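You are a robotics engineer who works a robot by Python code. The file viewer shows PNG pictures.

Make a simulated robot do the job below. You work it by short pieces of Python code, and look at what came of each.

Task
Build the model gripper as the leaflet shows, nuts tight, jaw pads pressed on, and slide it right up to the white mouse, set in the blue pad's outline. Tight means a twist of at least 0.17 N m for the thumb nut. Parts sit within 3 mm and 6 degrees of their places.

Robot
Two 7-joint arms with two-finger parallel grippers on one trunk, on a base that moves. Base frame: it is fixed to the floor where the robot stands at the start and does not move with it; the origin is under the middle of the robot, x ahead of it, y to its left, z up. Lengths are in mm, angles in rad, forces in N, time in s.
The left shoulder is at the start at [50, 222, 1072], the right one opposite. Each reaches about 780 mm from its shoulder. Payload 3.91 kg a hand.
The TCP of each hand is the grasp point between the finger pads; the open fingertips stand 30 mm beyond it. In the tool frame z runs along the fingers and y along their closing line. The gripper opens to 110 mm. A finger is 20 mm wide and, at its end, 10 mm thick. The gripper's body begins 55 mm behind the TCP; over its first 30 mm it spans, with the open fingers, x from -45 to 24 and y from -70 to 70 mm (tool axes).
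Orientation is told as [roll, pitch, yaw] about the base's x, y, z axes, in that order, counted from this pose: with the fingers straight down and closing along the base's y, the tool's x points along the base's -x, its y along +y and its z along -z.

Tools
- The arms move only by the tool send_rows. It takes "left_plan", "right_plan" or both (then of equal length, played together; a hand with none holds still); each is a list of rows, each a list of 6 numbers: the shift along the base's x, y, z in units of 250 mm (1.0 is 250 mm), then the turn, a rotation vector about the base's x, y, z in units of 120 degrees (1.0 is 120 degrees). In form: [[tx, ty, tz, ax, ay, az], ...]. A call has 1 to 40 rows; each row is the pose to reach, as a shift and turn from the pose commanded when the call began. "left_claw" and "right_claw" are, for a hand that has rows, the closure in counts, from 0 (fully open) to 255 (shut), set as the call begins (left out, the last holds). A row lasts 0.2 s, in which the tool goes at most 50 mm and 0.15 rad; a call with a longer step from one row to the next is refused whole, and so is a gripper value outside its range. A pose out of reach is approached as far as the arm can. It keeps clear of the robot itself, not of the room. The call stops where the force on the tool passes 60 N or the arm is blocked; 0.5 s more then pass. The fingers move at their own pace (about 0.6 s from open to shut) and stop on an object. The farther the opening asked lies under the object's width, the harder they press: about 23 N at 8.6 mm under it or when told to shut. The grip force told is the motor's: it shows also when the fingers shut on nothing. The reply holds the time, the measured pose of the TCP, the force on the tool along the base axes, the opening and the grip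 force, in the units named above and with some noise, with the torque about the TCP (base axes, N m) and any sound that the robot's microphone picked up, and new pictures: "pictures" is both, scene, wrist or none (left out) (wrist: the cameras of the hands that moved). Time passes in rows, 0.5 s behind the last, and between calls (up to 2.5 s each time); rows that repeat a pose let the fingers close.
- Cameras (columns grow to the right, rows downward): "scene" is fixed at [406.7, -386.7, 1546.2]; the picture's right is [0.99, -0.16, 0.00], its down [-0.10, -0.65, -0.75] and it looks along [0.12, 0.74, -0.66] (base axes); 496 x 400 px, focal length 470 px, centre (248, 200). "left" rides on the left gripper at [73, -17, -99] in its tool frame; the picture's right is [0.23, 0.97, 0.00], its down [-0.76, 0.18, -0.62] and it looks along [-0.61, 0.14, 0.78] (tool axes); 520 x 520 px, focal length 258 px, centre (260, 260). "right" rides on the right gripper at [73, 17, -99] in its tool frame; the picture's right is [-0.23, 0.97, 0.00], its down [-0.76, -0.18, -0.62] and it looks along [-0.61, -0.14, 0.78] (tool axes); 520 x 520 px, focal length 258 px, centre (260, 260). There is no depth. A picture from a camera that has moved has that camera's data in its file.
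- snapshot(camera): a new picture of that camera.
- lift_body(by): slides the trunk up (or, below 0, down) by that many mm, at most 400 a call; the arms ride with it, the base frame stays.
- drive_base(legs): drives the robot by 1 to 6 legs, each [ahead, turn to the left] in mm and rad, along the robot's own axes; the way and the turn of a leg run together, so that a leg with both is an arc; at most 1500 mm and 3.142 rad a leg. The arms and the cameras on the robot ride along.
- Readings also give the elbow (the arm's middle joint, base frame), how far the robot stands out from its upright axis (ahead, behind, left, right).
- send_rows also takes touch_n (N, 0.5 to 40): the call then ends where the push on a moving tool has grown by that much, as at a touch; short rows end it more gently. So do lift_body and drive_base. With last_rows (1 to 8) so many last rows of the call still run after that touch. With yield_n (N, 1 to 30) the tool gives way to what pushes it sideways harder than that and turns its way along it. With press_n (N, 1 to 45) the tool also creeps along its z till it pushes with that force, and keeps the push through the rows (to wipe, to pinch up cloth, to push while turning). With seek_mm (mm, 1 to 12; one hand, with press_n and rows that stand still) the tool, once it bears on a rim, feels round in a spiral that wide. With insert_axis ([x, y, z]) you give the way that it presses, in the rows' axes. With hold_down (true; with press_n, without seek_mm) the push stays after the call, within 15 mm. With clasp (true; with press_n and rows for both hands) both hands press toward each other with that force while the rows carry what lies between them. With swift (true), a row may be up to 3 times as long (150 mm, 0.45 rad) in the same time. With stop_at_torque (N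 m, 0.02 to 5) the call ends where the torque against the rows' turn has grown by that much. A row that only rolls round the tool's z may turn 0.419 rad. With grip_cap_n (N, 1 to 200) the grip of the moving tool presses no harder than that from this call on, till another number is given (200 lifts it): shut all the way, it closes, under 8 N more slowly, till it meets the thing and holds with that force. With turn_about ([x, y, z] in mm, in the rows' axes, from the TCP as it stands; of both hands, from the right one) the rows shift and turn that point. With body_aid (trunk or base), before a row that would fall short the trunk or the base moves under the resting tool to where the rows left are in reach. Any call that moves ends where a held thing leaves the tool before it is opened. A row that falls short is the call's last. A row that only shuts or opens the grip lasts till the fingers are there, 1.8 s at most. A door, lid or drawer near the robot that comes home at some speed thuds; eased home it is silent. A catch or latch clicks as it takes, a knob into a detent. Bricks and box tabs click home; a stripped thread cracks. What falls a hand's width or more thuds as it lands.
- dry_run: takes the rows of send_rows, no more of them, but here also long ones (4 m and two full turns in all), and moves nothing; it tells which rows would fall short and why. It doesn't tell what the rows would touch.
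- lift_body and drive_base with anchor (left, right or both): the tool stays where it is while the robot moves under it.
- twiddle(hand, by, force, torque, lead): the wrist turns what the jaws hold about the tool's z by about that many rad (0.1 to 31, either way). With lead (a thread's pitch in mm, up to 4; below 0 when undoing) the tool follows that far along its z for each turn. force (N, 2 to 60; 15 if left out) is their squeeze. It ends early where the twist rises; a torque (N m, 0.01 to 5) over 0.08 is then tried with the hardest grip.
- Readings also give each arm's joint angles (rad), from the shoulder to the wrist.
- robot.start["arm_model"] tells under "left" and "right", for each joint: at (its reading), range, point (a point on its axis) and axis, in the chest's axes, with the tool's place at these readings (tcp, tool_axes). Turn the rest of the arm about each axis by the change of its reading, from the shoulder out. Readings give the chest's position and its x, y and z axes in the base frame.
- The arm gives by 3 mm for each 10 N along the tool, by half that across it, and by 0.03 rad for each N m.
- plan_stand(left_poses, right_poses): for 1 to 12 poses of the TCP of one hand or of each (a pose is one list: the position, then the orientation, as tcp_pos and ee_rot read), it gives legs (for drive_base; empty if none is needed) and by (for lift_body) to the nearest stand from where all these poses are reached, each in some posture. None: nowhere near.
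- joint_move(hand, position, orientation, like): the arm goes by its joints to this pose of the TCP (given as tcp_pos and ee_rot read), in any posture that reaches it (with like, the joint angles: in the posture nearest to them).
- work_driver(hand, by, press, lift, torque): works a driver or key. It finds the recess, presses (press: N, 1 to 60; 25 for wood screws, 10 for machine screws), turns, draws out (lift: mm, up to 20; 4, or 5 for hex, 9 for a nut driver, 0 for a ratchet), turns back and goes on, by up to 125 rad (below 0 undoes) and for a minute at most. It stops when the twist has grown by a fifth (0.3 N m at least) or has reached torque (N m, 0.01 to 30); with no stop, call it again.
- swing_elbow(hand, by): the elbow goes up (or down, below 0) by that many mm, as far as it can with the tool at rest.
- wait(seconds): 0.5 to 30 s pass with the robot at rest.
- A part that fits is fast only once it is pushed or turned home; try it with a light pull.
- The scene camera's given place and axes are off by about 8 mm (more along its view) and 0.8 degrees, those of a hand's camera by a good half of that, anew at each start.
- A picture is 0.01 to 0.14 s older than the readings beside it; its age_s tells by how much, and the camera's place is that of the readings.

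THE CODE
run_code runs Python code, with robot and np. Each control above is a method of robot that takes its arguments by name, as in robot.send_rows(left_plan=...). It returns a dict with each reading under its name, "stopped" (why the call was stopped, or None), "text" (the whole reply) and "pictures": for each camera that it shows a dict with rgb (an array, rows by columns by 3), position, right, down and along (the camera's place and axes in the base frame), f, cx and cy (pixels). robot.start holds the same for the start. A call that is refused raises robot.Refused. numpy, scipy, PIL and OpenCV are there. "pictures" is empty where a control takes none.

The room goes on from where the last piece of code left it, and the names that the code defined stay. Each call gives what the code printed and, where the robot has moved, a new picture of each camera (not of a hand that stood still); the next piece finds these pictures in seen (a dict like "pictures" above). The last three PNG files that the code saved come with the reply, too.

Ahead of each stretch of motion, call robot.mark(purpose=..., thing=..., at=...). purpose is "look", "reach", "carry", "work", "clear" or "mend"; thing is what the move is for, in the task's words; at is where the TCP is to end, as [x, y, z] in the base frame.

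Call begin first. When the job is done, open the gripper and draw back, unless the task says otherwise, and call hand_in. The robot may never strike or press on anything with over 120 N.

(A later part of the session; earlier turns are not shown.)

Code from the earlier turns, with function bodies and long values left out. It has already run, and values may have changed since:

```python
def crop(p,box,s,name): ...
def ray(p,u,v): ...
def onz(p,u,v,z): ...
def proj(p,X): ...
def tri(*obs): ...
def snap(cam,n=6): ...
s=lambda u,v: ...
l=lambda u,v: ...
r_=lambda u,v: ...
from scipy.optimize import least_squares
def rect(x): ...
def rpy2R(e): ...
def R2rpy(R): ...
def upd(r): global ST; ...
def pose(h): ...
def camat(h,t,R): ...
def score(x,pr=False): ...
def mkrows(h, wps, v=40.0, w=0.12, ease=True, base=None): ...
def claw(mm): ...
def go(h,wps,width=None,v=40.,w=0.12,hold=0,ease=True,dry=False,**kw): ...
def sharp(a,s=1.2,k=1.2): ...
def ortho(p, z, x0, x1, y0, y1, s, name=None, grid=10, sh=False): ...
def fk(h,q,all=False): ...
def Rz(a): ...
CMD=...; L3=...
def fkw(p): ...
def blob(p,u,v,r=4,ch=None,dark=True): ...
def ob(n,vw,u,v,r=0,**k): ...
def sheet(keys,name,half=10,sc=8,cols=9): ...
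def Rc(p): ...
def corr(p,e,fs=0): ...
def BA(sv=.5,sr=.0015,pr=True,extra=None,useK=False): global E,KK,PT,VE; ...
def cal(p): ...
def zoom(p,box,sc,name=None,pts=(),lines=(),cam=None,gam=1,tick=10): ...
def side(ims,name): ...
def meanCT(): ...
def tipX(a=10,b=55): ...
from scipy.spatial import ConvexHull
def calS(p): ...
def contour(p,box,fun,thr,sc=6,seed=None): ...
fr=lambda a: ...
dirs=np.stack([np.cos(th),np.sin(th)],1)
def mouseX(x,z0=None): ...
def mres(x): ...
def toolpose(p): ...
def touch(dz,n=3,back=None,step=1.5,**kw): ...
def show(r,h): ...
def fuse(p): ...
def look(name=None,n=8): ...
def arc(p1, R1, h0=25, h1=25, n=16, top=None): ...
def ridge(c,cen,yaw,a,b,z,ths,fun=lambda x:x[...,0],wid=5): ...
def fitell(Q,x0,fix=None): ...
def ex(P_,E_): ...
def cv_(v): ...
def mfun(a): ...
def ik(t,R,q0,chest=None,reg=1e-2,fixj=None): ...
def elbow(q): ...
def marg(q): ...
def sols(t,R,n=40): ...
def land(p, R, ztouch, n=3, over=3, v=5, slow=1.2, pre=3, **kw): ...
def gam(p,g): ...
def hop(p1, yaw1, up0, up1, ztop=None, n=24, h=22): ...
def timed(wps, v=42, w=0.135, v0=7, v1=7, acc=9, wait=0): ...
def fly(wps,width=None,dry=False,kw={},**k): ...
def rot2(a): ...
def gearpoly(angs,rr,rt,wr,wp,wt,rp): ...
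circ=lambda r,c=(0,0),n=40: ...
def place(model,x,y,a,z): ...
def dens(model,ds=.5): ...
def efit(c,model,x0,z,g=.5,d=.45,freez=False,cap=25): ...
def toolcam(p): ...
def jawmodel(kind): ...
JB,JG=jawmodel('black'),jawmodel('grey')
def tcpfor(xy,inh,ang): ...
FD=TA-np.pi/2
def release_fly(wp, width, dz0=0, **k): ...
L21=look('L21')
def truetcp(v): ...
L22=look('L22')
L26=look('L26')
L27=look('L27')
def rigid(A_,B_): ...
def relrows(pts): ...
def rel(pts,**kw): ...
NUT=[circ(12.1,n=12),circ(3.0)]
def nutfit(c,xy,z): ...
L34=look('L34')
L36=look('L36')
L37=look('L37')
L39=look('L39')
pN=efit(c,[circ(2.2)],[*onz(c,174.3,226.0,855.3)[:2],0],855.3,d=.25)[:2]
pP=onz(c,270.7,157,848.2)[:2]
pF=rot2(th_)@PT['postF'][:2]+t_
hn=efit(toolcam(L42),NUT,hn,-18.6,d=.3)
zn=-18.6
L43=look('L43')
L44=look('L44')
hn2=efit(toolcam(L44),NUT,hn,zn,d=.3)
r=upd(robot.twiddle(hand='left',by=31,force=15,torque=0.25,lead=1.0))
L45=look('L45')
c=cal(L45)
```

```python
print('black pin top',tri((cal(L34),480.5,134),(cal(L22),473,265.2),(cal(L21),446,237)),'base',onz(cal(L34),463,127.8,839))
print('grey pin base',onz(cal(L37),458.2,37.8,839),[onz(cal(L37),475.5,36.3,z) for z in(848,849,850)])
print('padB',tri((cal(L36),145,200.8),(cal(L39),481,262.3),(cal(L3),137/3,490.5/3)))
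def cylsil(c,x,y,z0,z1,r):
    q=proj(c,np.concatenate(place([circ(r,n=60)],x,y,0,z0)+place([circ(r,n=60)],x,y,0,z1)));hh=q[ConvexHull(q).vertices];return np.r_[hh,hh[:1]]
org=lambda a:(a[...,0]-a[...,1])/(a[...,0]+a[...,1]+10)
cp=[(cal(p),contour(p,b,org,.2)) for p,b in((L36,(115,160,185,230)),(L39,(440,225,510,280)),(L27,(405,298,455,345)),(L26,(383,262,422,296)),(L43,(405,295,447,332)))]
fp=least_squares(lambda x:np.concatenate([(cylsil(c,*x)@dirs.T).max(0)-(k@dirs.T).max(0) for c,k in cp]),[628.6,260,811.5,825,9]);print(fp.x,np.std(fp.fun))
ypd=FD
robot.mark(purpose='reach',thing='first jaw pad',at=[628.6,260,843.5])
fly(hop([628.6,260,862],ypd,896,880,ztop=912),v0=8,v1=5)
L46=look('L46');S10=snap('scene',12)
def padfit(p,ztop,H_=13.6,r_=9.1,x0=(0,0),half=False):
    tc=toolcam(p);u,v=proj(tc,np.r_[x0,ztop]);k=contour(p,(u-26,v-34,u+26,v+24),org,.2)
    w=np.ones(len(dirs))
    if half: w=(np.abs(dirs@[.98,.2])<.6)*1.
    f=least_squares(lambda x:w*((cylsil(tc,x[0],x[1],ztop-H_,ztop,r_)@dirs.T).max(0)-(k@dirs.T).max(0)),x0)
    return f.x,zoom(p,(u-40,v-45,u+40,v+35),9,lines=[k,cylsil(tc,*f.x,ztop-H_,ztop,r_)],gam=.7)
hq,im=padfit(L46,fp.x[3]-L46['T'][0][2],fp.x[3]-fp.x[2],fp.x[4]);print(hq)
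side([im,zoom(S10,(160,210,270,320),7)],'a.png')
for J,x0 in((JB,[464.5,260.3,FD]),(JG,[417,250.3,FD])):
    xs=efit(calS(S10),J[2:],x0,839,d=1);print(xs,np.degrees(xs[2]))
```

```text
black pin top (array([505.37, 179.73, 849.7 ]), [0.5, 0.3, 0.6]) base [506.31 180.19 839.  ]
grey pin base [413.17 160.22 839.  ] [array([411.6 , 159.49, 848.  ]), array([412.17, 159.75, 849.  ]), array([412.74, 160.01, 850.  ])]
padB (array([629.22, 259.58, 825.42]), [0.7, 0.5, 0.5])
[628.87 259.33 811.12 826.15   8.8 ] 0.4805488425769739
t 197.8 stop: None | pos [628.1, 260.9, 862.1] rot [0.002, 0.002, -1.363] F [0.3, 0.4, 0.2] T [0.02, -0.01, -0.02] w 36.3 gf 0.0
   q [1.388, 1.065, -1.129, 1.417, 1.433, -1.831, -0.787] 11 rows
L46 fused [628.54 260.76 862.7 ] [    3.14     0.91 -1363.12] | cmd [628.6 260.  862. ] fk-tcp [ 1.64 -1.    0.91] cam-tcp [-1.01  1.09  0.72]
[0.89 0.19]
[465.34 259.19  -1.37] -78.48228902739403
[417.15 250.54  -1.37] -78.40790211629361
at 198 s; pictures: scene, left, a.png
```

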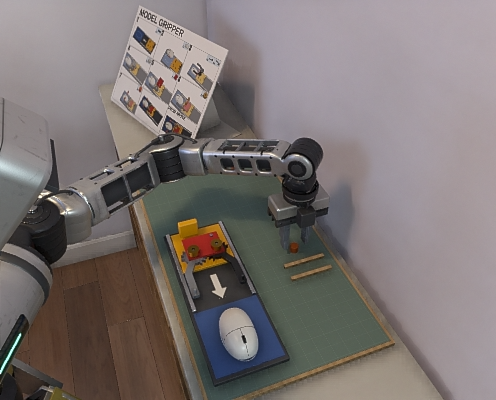

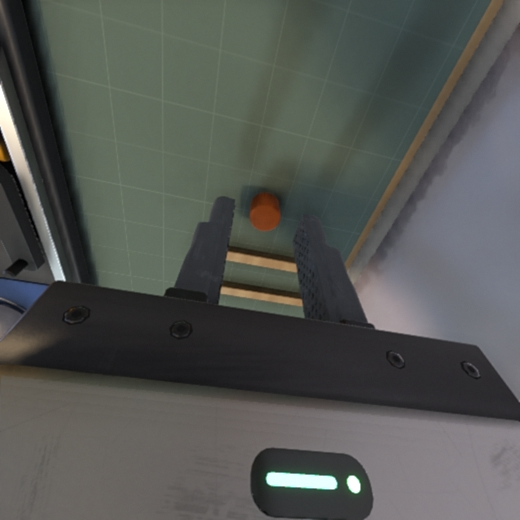

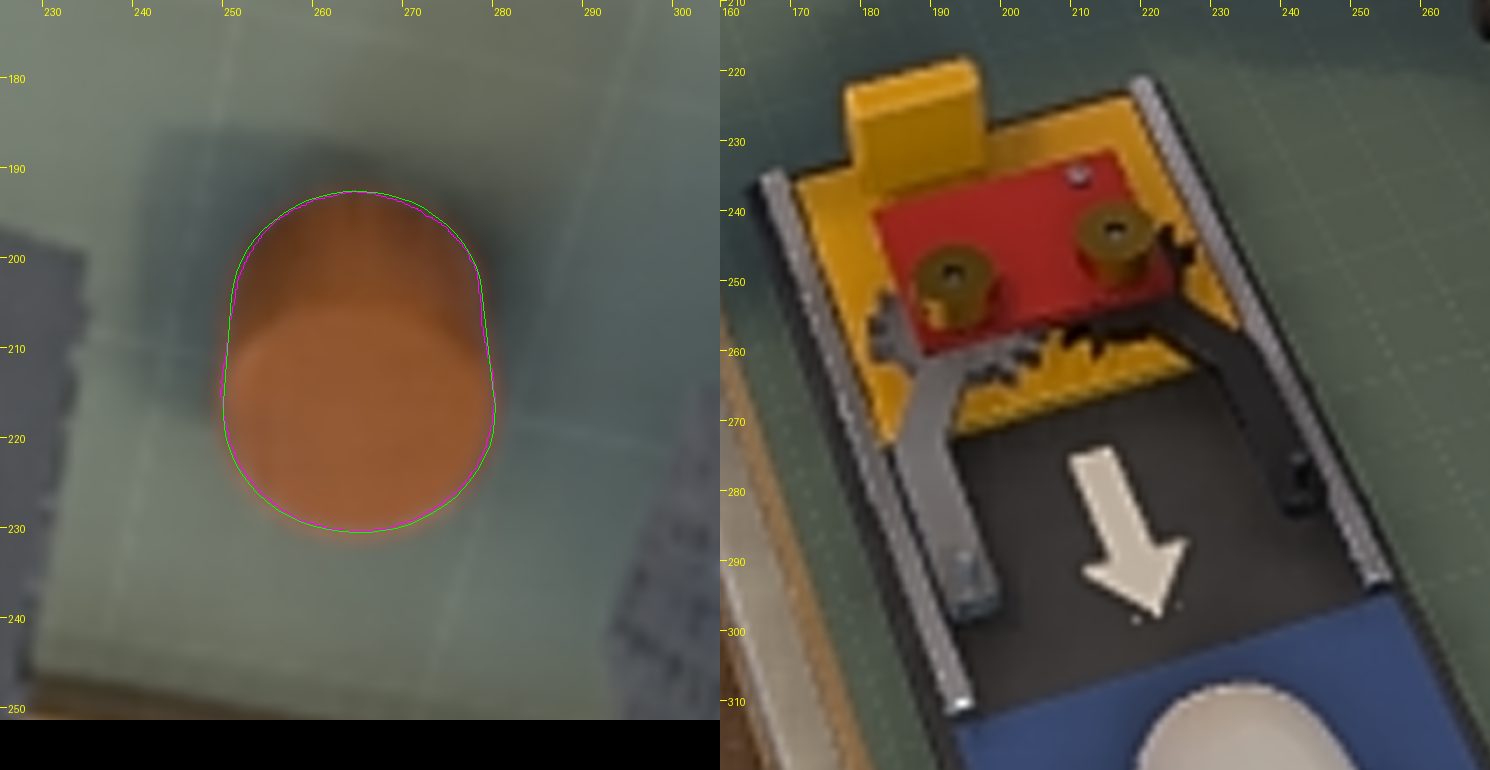

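```python
CMD['left']=(L46['T'][0].copy(),CMD['left'][1])
pt=L46['T'][0][:2]+.8*rot2(ypd)@hq
fly([(np.r_[pt,844.3],Rz(ypd))],v=6,v0=5,v1=3,width=27)
L47=look('L47')
r=go('left',[CMD['left']],width=0,hold=1)
L48=look('L48')
zt=826.2-(L47['T'][0][2]+L48['T'][0][2])/2
h47,im1=padfit(L47,zt,15,8.8);hq,im2=padfit(L48,zt,15,8.8,half=True);print(zt,h47,hq)
side([im1,im2],'b.png')
if 15<r['left_width']<19 and np.linalg.norm(hq)<2:
    pt=np.array([506.8,176.8])-rot2(ypd)@hq
    robot.mark(purpose='carry',thing='first jaw pad',at=[float(pt[0]),float(pt[1]),880])
    fly(hop(np.r_[pt,914],ypd,858,914,ztop=918),v0=7,v1=5)
    L49=look('L49');c=cal(L49)
    zoom(L49,(160,20,340,280),5,'a.png',pts=[[506.8,176.8,850.3],[464.7,260.2,857.5]],cam=c,gam=.6)
```

```text
t 199.1 stop: None | pos [629.7, 260.3, 844.1] rot [0.002, 0.002, -1.363] F [0.8, -0.1, 0.5] T [0.01, 0.01, -0.01] w 27.3 gf 0.1
   q [1.346, 1.068, -1.136, 1.424, 1.424, -1.787, -0.785] 4 rows
L47 fused [629.24 259.63 843.6 ] [    2.53     1.5  -1363.  ] | cmd [628.83 260.1  844.3 ] fk-tcp [ 0.36 -1.67 -0.79] cam-tcp [-2.2   0.22 -0.53]
t 199.8 stop: None | pos [629.7, 260.4, 844.1] rot [0.002, 0.002, -1.363] F [-0.7, 0.2, 0.0] T [-0.01, -0.05, 0.02] w 17.1 gf 23.2
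   extra {'left_mean force': [0.01, -0.17, -0.13], 'right_mean force': [0.02, -0.26, -0.22]}
L48 fused [629.25 259.68 843.6 ] [    2.53     1.51 -1362.95] | cmd [628.83 260.1  844.3 ] fk-tcp [ 0.36 -1.77 -0.79] cam-tcp [-2.19  0.23 -0.53]
-17.40267723949671 [-0.2  -0.08] [-0.28  0.29]
t 202.0 stop: None | pos [506.8, 176.7, 913.1] rot [0.001, 0.0, -1.364] F [0.3, 0.0, 0.3] T [-0.01, 0.04, 0.0] w 17.1 gf 23.5
   q [1.552, 1.14, -1.199, 1.97, 1.707, -1.899, -0.25] 9 rows
L49 fused [506.75 176.07 912.39] [    0.14    -0.61 -1363.47] | cmd [506.57 176.46 914.  ] fk-tcp [ 0.4  -1.2  -0.44] cam-tcp [-0.82 -0.36 -1.84]
at 202 s; pictures: scene, left, b.png, a.png
```

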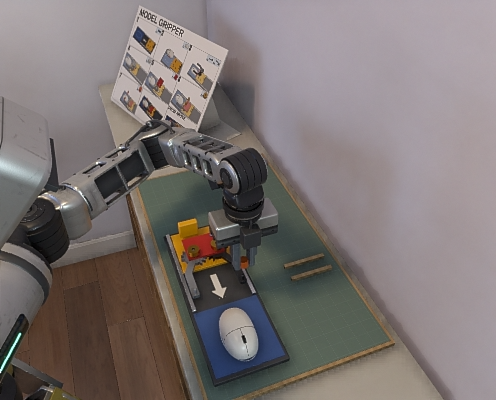

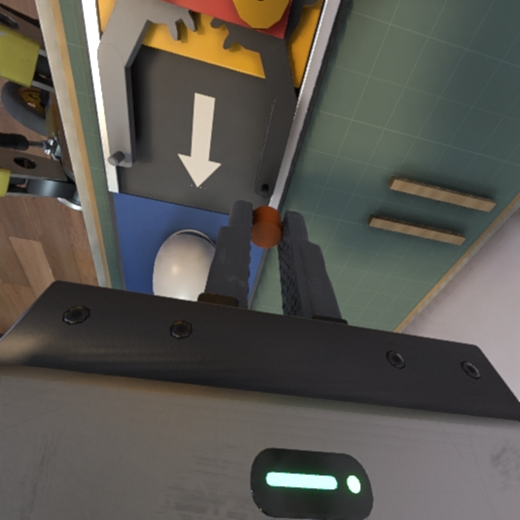

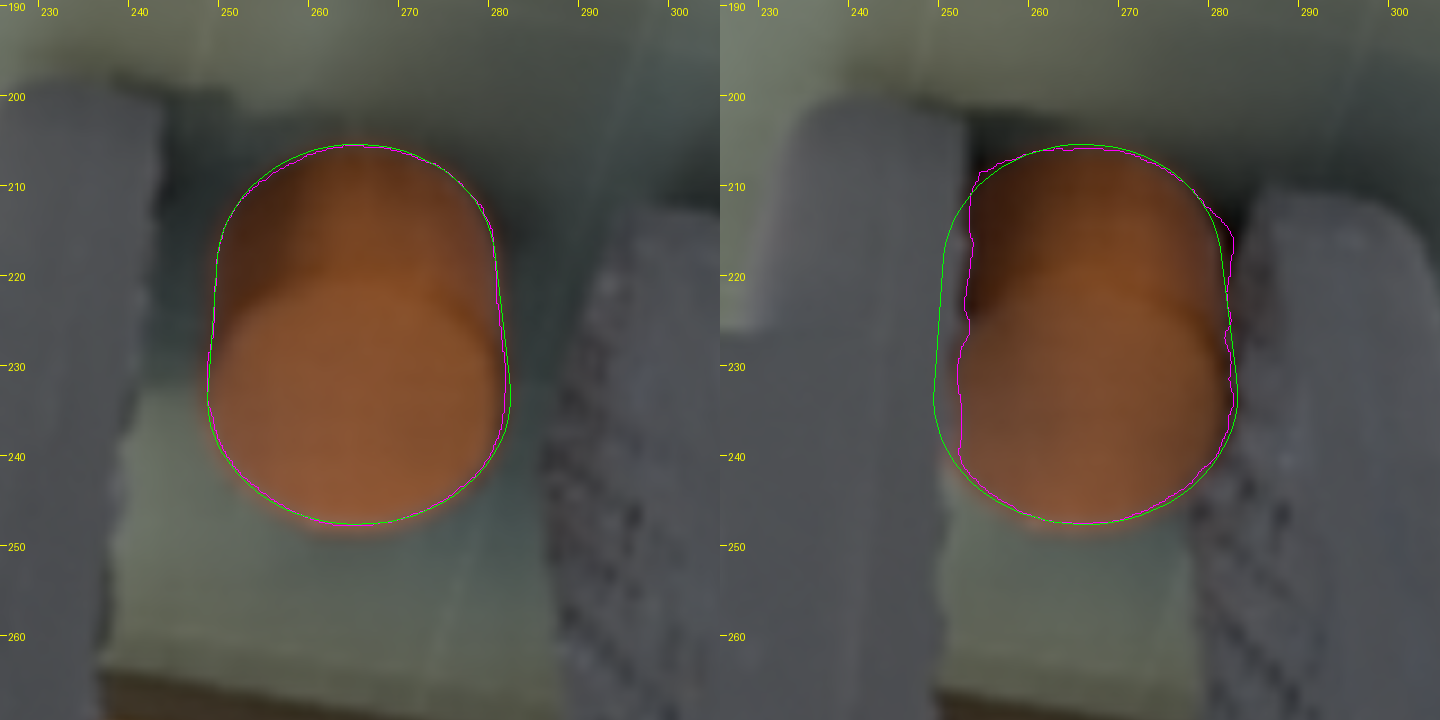

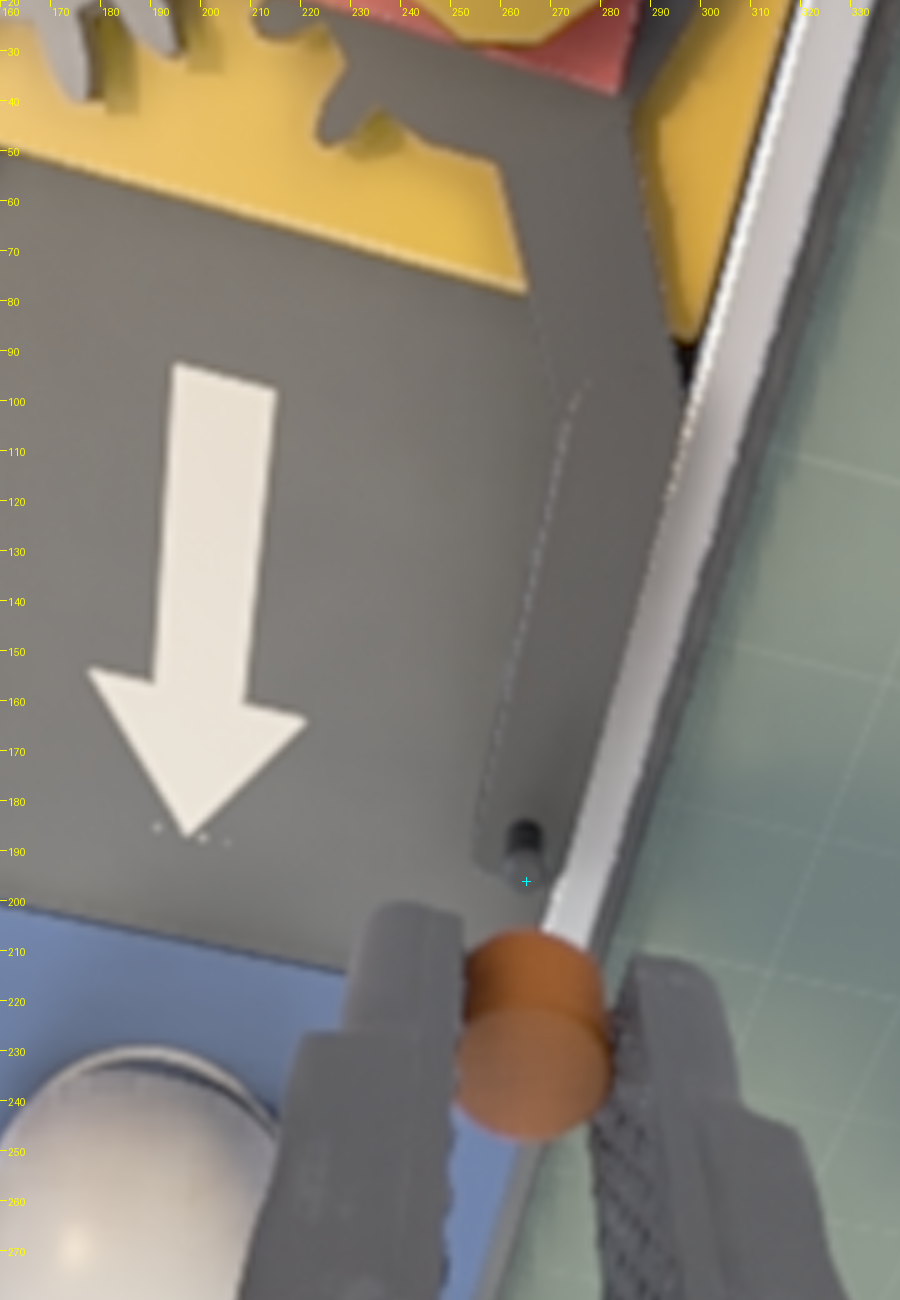

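```python
L49b=snap('left',24);L49['rgb']=L49b['rgb'];c=cal(L49)
def pinl(x,y,z0=839,z1=850): return place([circ(3)],x,y,0,z0)+place([circ(3)],x,y,0,z1-.8)+place([circ(2.2)],x,y,0,z1)
pb=onz(c,265,186.8,839);pg=onz(c,119.5,155.5,839);print(pb,pg,onz(c,265,194.5,850),onz(c,114,162,850))
side([zoom(L49,(245,172,285,212),16,lines=pinl(*pb[:2]),cam=c,gam=.55),zoom(L49,(97,138,137,178),16,lines=pinl(*pg[:2]),cam=c,gam=.7)],'a.png')
for J,x0 in((JB,[464.5,260.3,FD]),(JG,[417,250.3,FD])):
    xs=efit(c,J,x0,839,d=.3);print(xs,np.degrees(xs[2]))
```

```text
[505.86 178.35 839.  ] [412.75 158.   839.  ] [506.04 177.73 850.  ] [414.09 158.04 850.  ]
[465.16 260.26  -1.37] -78.44377645144628
[417.27 250.52  -1.36] -77.74821336528943
at 202 s; pictures: a.png
```

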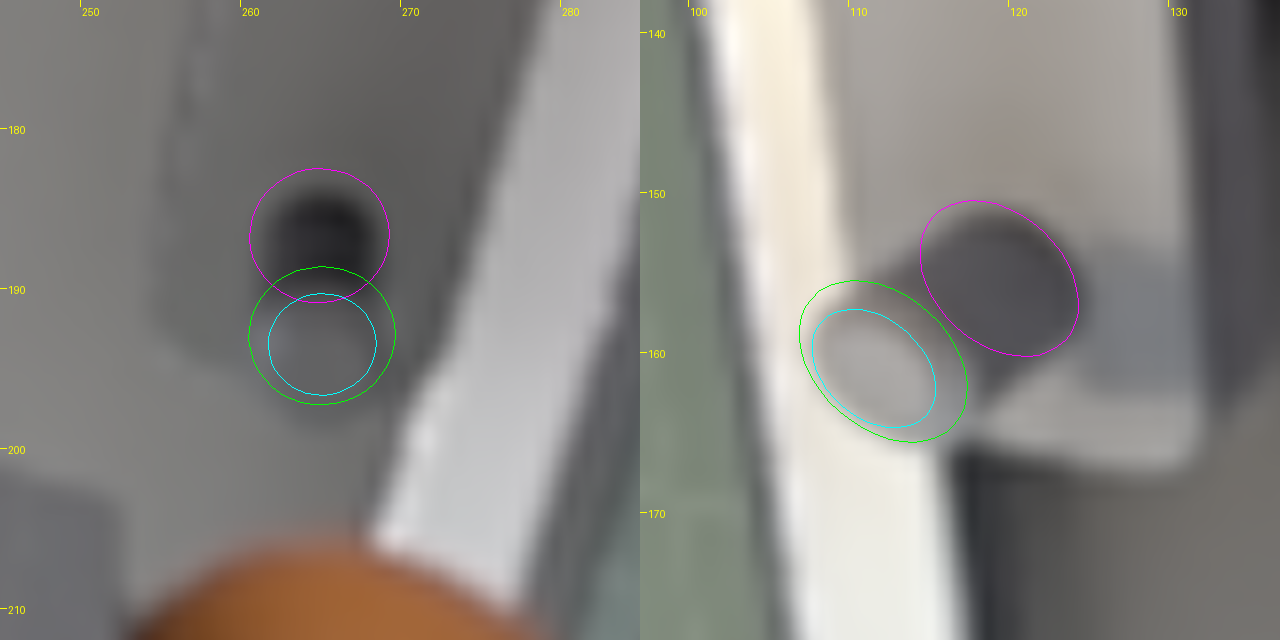

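```python
pt=CMD['left'][0][:2]+[-.75,1.0]
fly([(np.r_[pt,888],Rz(ypd))],v=12,v0=8,v1=4)
L50=look('L50',16);c=cal(L50)
for J,x0 in((JB,[464.5,260.3,FD]),(JG,[417,250.3,FD])):
    xs=efit(c,J,x0,839,d=.3);print(xs,np.degrees(xs[2]))
u,v=proj(c,[413,157.6,845])
side([zoom(L50,(245,180,285,220),16,lines=pinl(506.1,177.4),cam=c,gam=.55),zoom(L50,(u-20,v-20,u+20,v+20),16,lines=pinl(413,157.6),cam=c,gam=.7)],'a.png')
```

```text
t 203.1 stop: None | pos [505.5, 176.7, 887.0] rot [0.0, -0.001, -1.363] F [-0.1, -0.6, -0.4] T [-0.01, -0.03, -0.02] w 17.1 gf 23.1
   q [1.494, 1.166, -1.218, 2.005, 1.665, -1.838, -0.257] 4 rows
L50 fused [505.06 176.81 887.08] [    0.06    -1.33 -1364.68] | cmd [505.82 177.46 888.  ] fk-tcp [-0.13 -0.46  0.17] cam-tcp [-1.35  1.11  0.04]
[465.09 260.01  -1.37] -78.48249398716217
[416.97 250.21  -1.36] -77.64410817785303
at 203 s; pictures: scene, left, a.png
```

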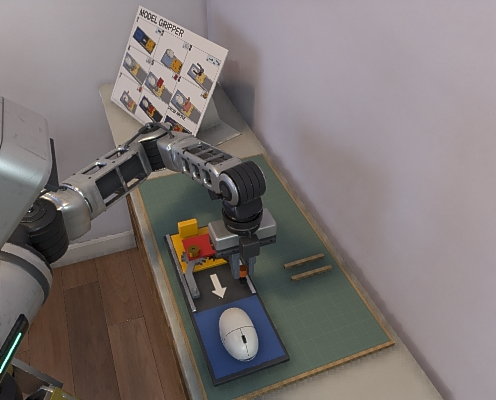

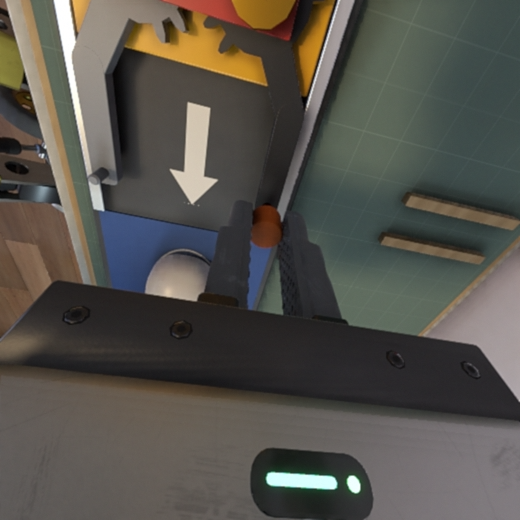

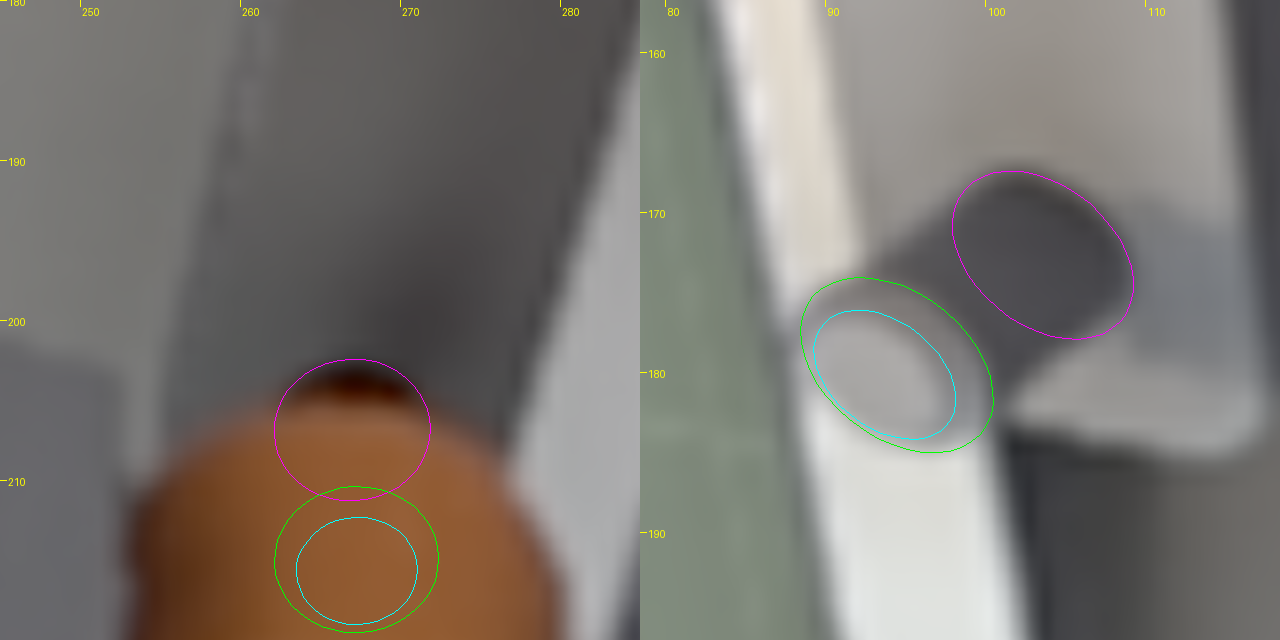

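```python
robot.mark(purpose='work',thing='first jaw pad',at=[506,177,872])
r=rel([(.75,.1,-z) for z in (1.3,2.6,3.8,5,6.2,7.4,8.6,10,11.5,13,14.5,16)],touch_n=5)
L51=look('L51');c=cal(L51)
u,v=proj(c,[413,157.6,845])
side([zoom(L51,(215,140,325,260),7,cam=c,gam=.55),zoom(L51,(u-20,v-20,u+20,v+20),16,lines=pinl(413,157.6),cam=c,gam=.7)],'a.png')
```

```text
t 205.9 stop: None | pos [506.5, 176.9, 872.3] rot [0.0, -0.002, -1.362] F [-0.7, -0.7, 0.1] T [0.0, -0.01, 0.03] w 17.1 gf 23.3
L51 fused [506.34 177.12 871.97] [    0.83    -2.18 -1362.89] | cmd [506.57 177.56 872.  ] fk-tcp [ 0.46  0.   -0.12] cam-tcp [-1.31  0.78 -0.99]
at 206 s; pictures: scene, left, a.png
```

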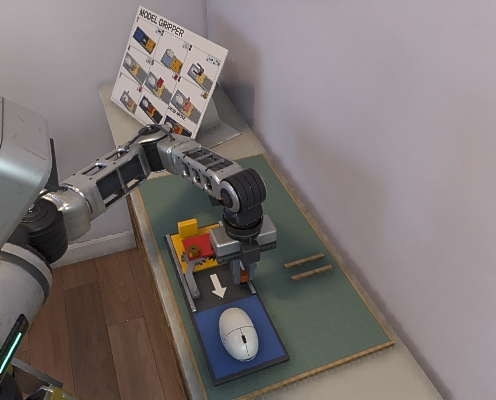

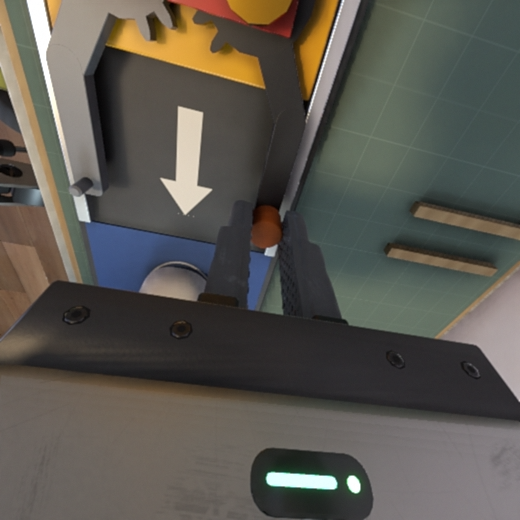

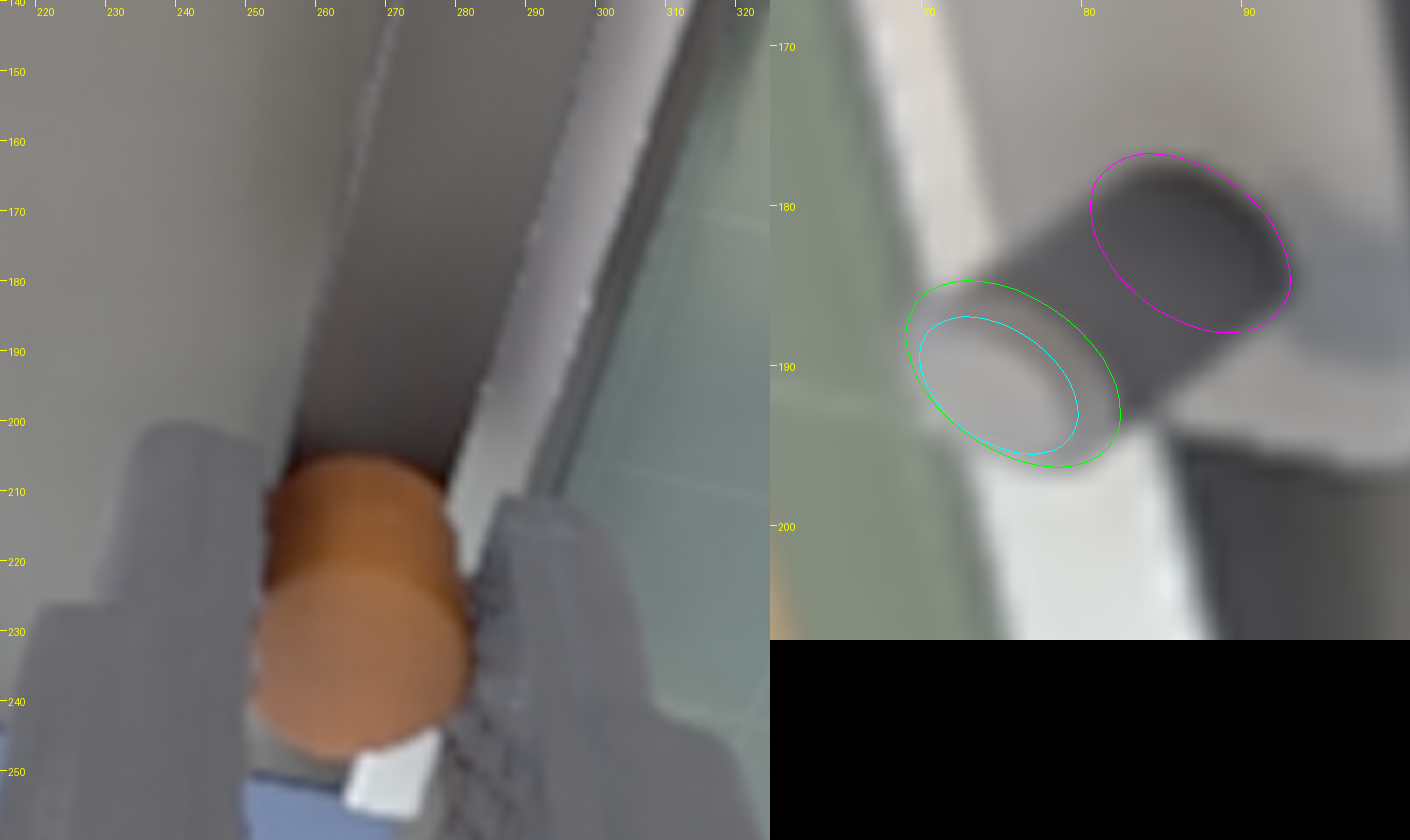

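```python
r=rel([(0,0,0)]*8,press_n=18)
print(r['text'][-500:])
L52=look('L52');c=cal(L52)
side([zoom(p,(150,0,350,270),4,cam=c,gam=.55) for p in (L51,L52)],'a.png')
```

```text
t 207.8 stop: None | pos [506.8, 177.4, 871.3] rot [0.009, -0.004, -1.364] F [-1.7, 2.4, 18.8] T [0.06, 0.04, -0.01] w 17.1 gf 23.1
   extra {'left_mean force': [-0.8, 1.26, 15.19], 'right_mean force': [-0.19, -0.14, -0.02], 'heard': 'snap'}
: [0.02, 0.02, 0.01]
right_width: 109.9
right_finger_force: 0.1
right_joint angles: [2.14, 1.194, -1.52, 1.99, -1.112, 1.997, -2.238]
right_elbow: [84.4, -522.8, 1074.0]
left joints allow a turn about the tool's z of: [2.618, -3.142]
trunk travel left (down, up): [-244.0, 238.0]
robot x, y, heading: [60.3, -7.5, -0.263]
stands out: [445.0, 293.0, 556.0, 555.0]
chest position: [57.5, -7.8, 1001.4]
chest axes: [[0.9659, -0.259, 0.0013], [0.259, 0.9659, 0.0008], [-0.0015, -0.0004, 1.0]]
heard: snap
L52 fused [506.01 177.   870.51] [    6.83    -3.46 -1364.25] | cmd [506.57 177.56 869.74] fk-tcp [-1.14 -0.7  -1.86] cam-tcp [-1.03 -0.33  0.1 ]
at 208 s; pictures: scene, a.png
```

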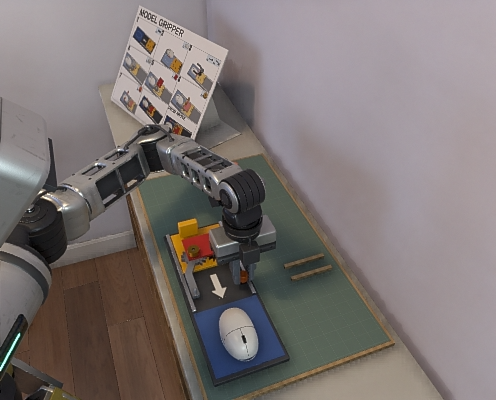

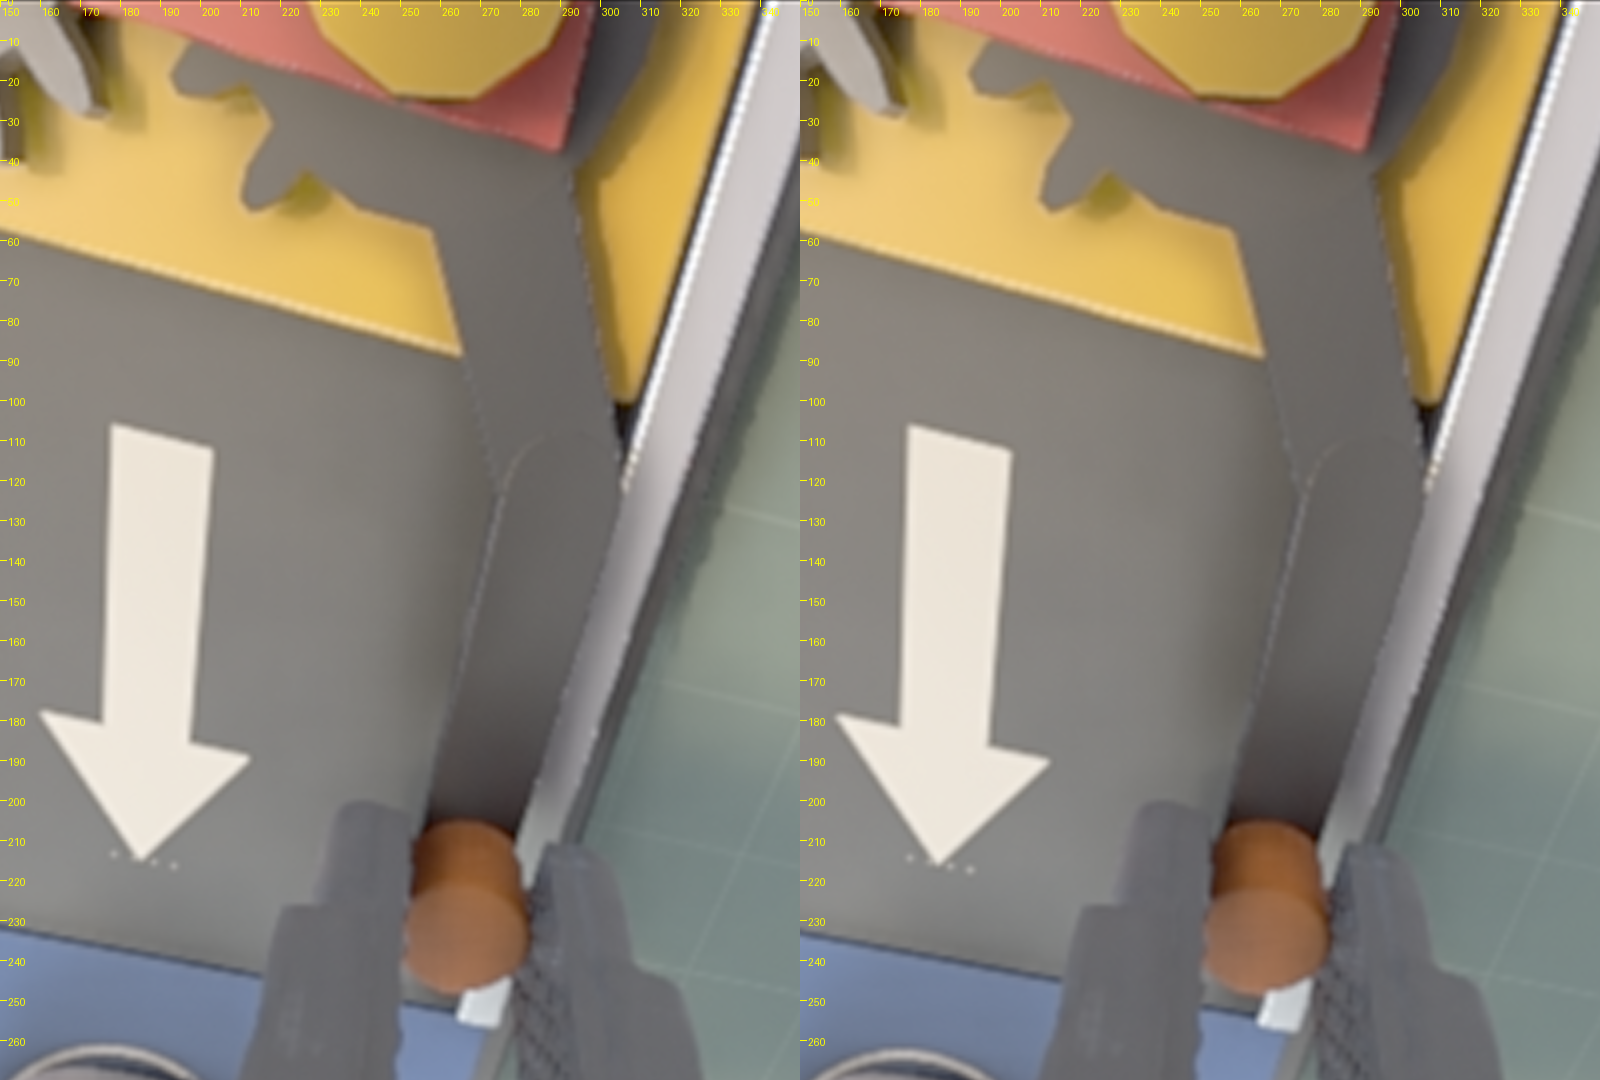

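```python
r=rel([(0,0,1.3)]*2)
if r['left_ft_force'][2]>3:
    up=r['left_ft_force'][2]*.3+1.2
    r=rel([(0,0,up/2),(0,0,up),(0,0,up)])
L53=look('L53')
```

```text
t 208.3 stop: None | pos [506.8, 177.4, 871.3] rot [0.005, -0.002, -1.363] F [-0.9, 0.8, 15.6] T [0.05, 0.02, 0.02] w 17.1 gf 22.6
t 209.0 stop: None | pos [506.9, 177.4, 871.3] rot [0.003, -0.002, -1.363] F [-0.1, 0.5, 3.3] T [-0.02, -0.04, 0.0] w 17.1 gf 23.3
L53 fused [506.69 177.3  870.42] [    4.16    -2.51 -1362.8 ] | cmd [506.57 177.56 876.92] fk-tcp [-0.15 -0.08 -1.41] cam-tcp [-0.5  -0.24 -0.94]
at 209 s; pictures: scene
```

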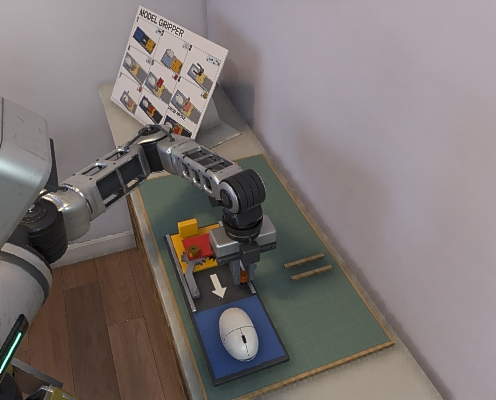

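```python
r=rel([(0,0,3.0)]*3)
L54=look('L54')
side([zoom(p,(200,150,330,270),6,cam=c,gam=.55) for p in (L53,L54)],'a.png')
```

```text
t 209.7 stop: None | pos [506.5, 177.2, 871.5] rot [0.001, -0.006, -1.364] F [-0.3, -0.4, -1.9] T [-0.13, -0.06, 0.01] w 17.1 gf 23.7
   extra {'left_mean force': [-0.1, 0.4, -1.11], 'right_mean force': [0.0, -0.08, -0.08]}
L54 fused [506.62 177.35 871.1 ] [    0.21    -4.68 -1363.56] | cmd [506.57 177.56 879.92] fk-tcp [ 0.05 -0.02 -1.1 ] cam-tcp [0.34 0.58 0.29]
at 210 s; pictures: scene, a.png
```

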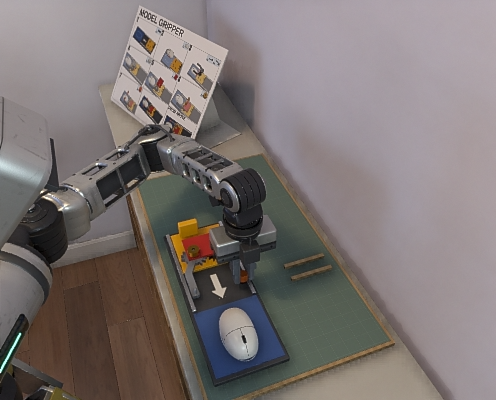

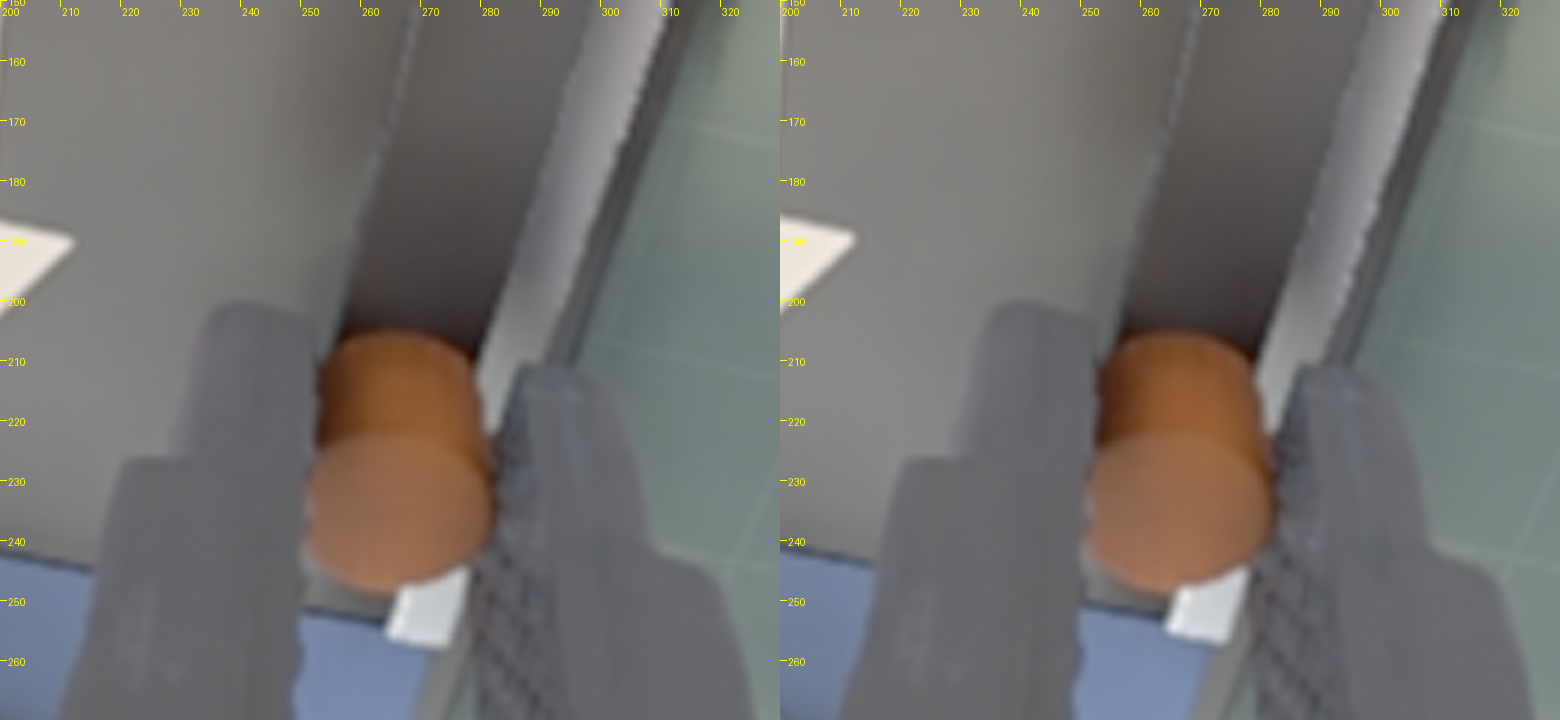

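```python
CMD['left']=(np.array([506.6,177.5,872.0]),Rz(ypd))
ya=np.radians(-35)
robot.mark(purpose='reach',thing='second jaw pad',at=[543,561.5,844])
release_fly(hop([543,561.5,863],ya,895,882,ztop=915),27,dz0=-.8)
L55=look('L55');S11=snap('scene',12)
hq,im=padfit(L55,826.2-L55['T'][0][2],15,8.8);print(hq)
side([im,zoom(S11,(160,210,270,320),7)],'a.png')
```

```text
t 213.8 stop: None | pos [542.7, 561.1, 863.4] rot [0.002, 0.007, -0.613] F [0.2, -0.4, -0.5] T [0.0, 0.02, 0.0] w 27.0 gf 0.2
   q [1.333, 1.524, -1.114, 1.03, 1.442, -1.754, -0.859] 17 rows
L55 fused [542.96 560.94 863.21] [   2.01    5.7  -612.85] | cmd [543.  561.5 863. ] fk-tcp [ 0.84 -0.05 -0.96] cam-tcp [-0.39 -0.48  0.83]
[-0.52 -0.26]
at 214 s; pictures: scene, left, a.png
```

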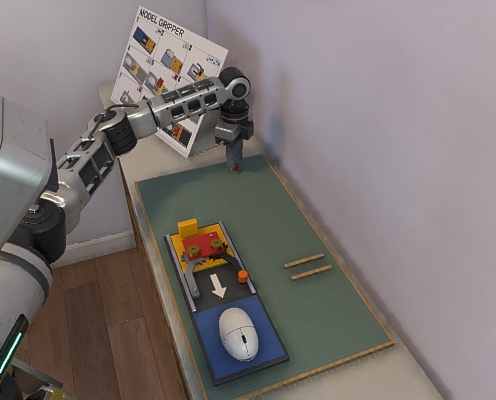

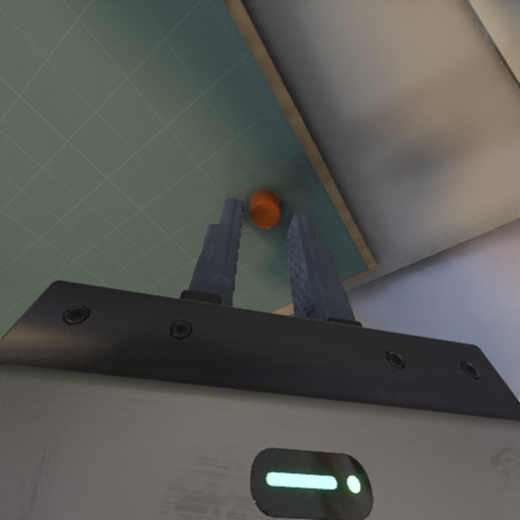

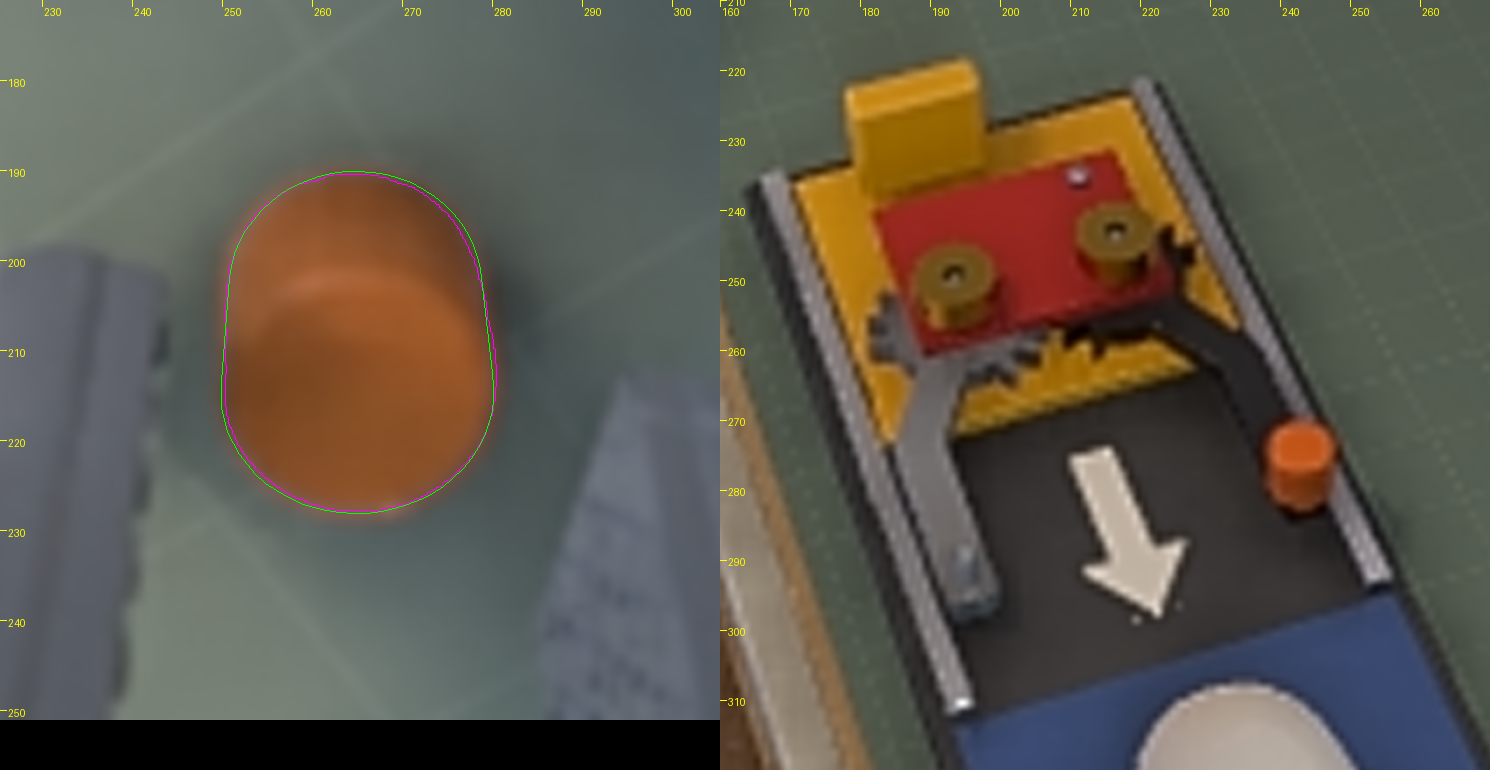

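```python
CMD['left']=(L55['T'][0].copy(),CMD['left'][1])
pt=L55['T'][0][:2]+.8*rot2(ya)@hq
fly([(np.r_[pt,844.0],Rz(ya))],v=6,v0=5,v1=3)
L56=look('L56')
r=go('left',[CMD['left']],width=0,hold=1)
L57=look('L57')
zt=826.2-(L56['T'][0][2]+L57['T'][0][2])/2
h56,im1=padfit(L56,zt,15,8.8);hq,im2=padfit(L57,zt,15,8.8,half=True);print(zt,h56,hq)
side([im1,im2],'b.png')
if 15<r['left_width']<19 and np.linalg.norm(hq)<2:
    hq=np.array([hq[0],.15])
    pt=np.array([413,157.5])-rot2(ypd)@hq
    robot.mark(purpose='carry',thing='second jaw pad',at=[float(pt[0]),float(pt[1]),872])
    fly(hop(np.r_[pt,891],ypd,860,900,ztop=925),v0=7,v1=4)
    L58=look('L58',16);c=cal(L58)
    zoom(L58,(235,170,295,230),14,'a.png',lines=pinl(413,157.5),cam=c,gam=.7)
    for J,x0 in((JB,[464.5,260.3,FD]),(JG,[417,250.3,FD])):
        xs=efit(c,J,x0,839,d=.3);print(xs,np.degrees(xs[2]))
```

```text
t 214.9 stop: None | pos [543.0, 562.9, 842.9] rot [0.002, 0.006, -0.61] F [0.5, 0.6, -0.4] T [0.02, 0.01, -0.01] w 27.0 gf 0.0
   q [1.281, 1.541, -1.145, 1.045, 1.491, -1.686, -0.852] 4 rows
L56 fused [542.09 562.14 842.92] [   1.55    4.6  -610.74] | cmd [542.5  561.01 844.  ] fk-tcp [-0.82 -1.11  0.  ] cam-tcp [-1.95 -0.98  0.07]
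t 215.7 stop: None | pos [542.9, 562.9, 843.1] rot [0.002, 0.004, -0.61] F [-0.3, -0.7, 1.5] T [0.01, -0.05, 0.03] w 17.0 gf 22.7
   extra {'left_mean force': [-0.05, -0.21, 0.0], 'right_mean force': [-0.16, 0.11, 0.21]}
L57 fused [542.01 562.09 843.04] [   1.6     3.91 -610.68] | cmd [542.5  561.01 844.  ] fk-tcp [-0.8  -1.21 -0.13] cam-tcp [-1.92 -0.97 -0.01]
-16.779176779340446 [ 0.42 -0.51] [0.36 0.01]
t 219.2 stop: None | pos [412.6, 157.8, 890.2] rot [0.003, 0.005, -1.368] F [0.6, 0.0, -0.3] T [0.0, 0.03, 0.01] w 17.0 gf 22.6
   q [1.408, 1.211, -1.058, 2.356, 1.789, -1.868, 0.054] 16 rows
L58 fused [411.89 158.19 889.74] [    1.96     3.77 -1368.95] | cmd [412.78 157.82 891.  ] fk-tcp [-0.75  0.21 -1.18] cam-tcp [-1.37  1.06  0.23]
[464.98 259.62  -1.38] -79.27415660023932
[417.4  250.25  -1.38] -78.93358844279533
at 219 s; pictures: scene, left, b.png, a.png
```

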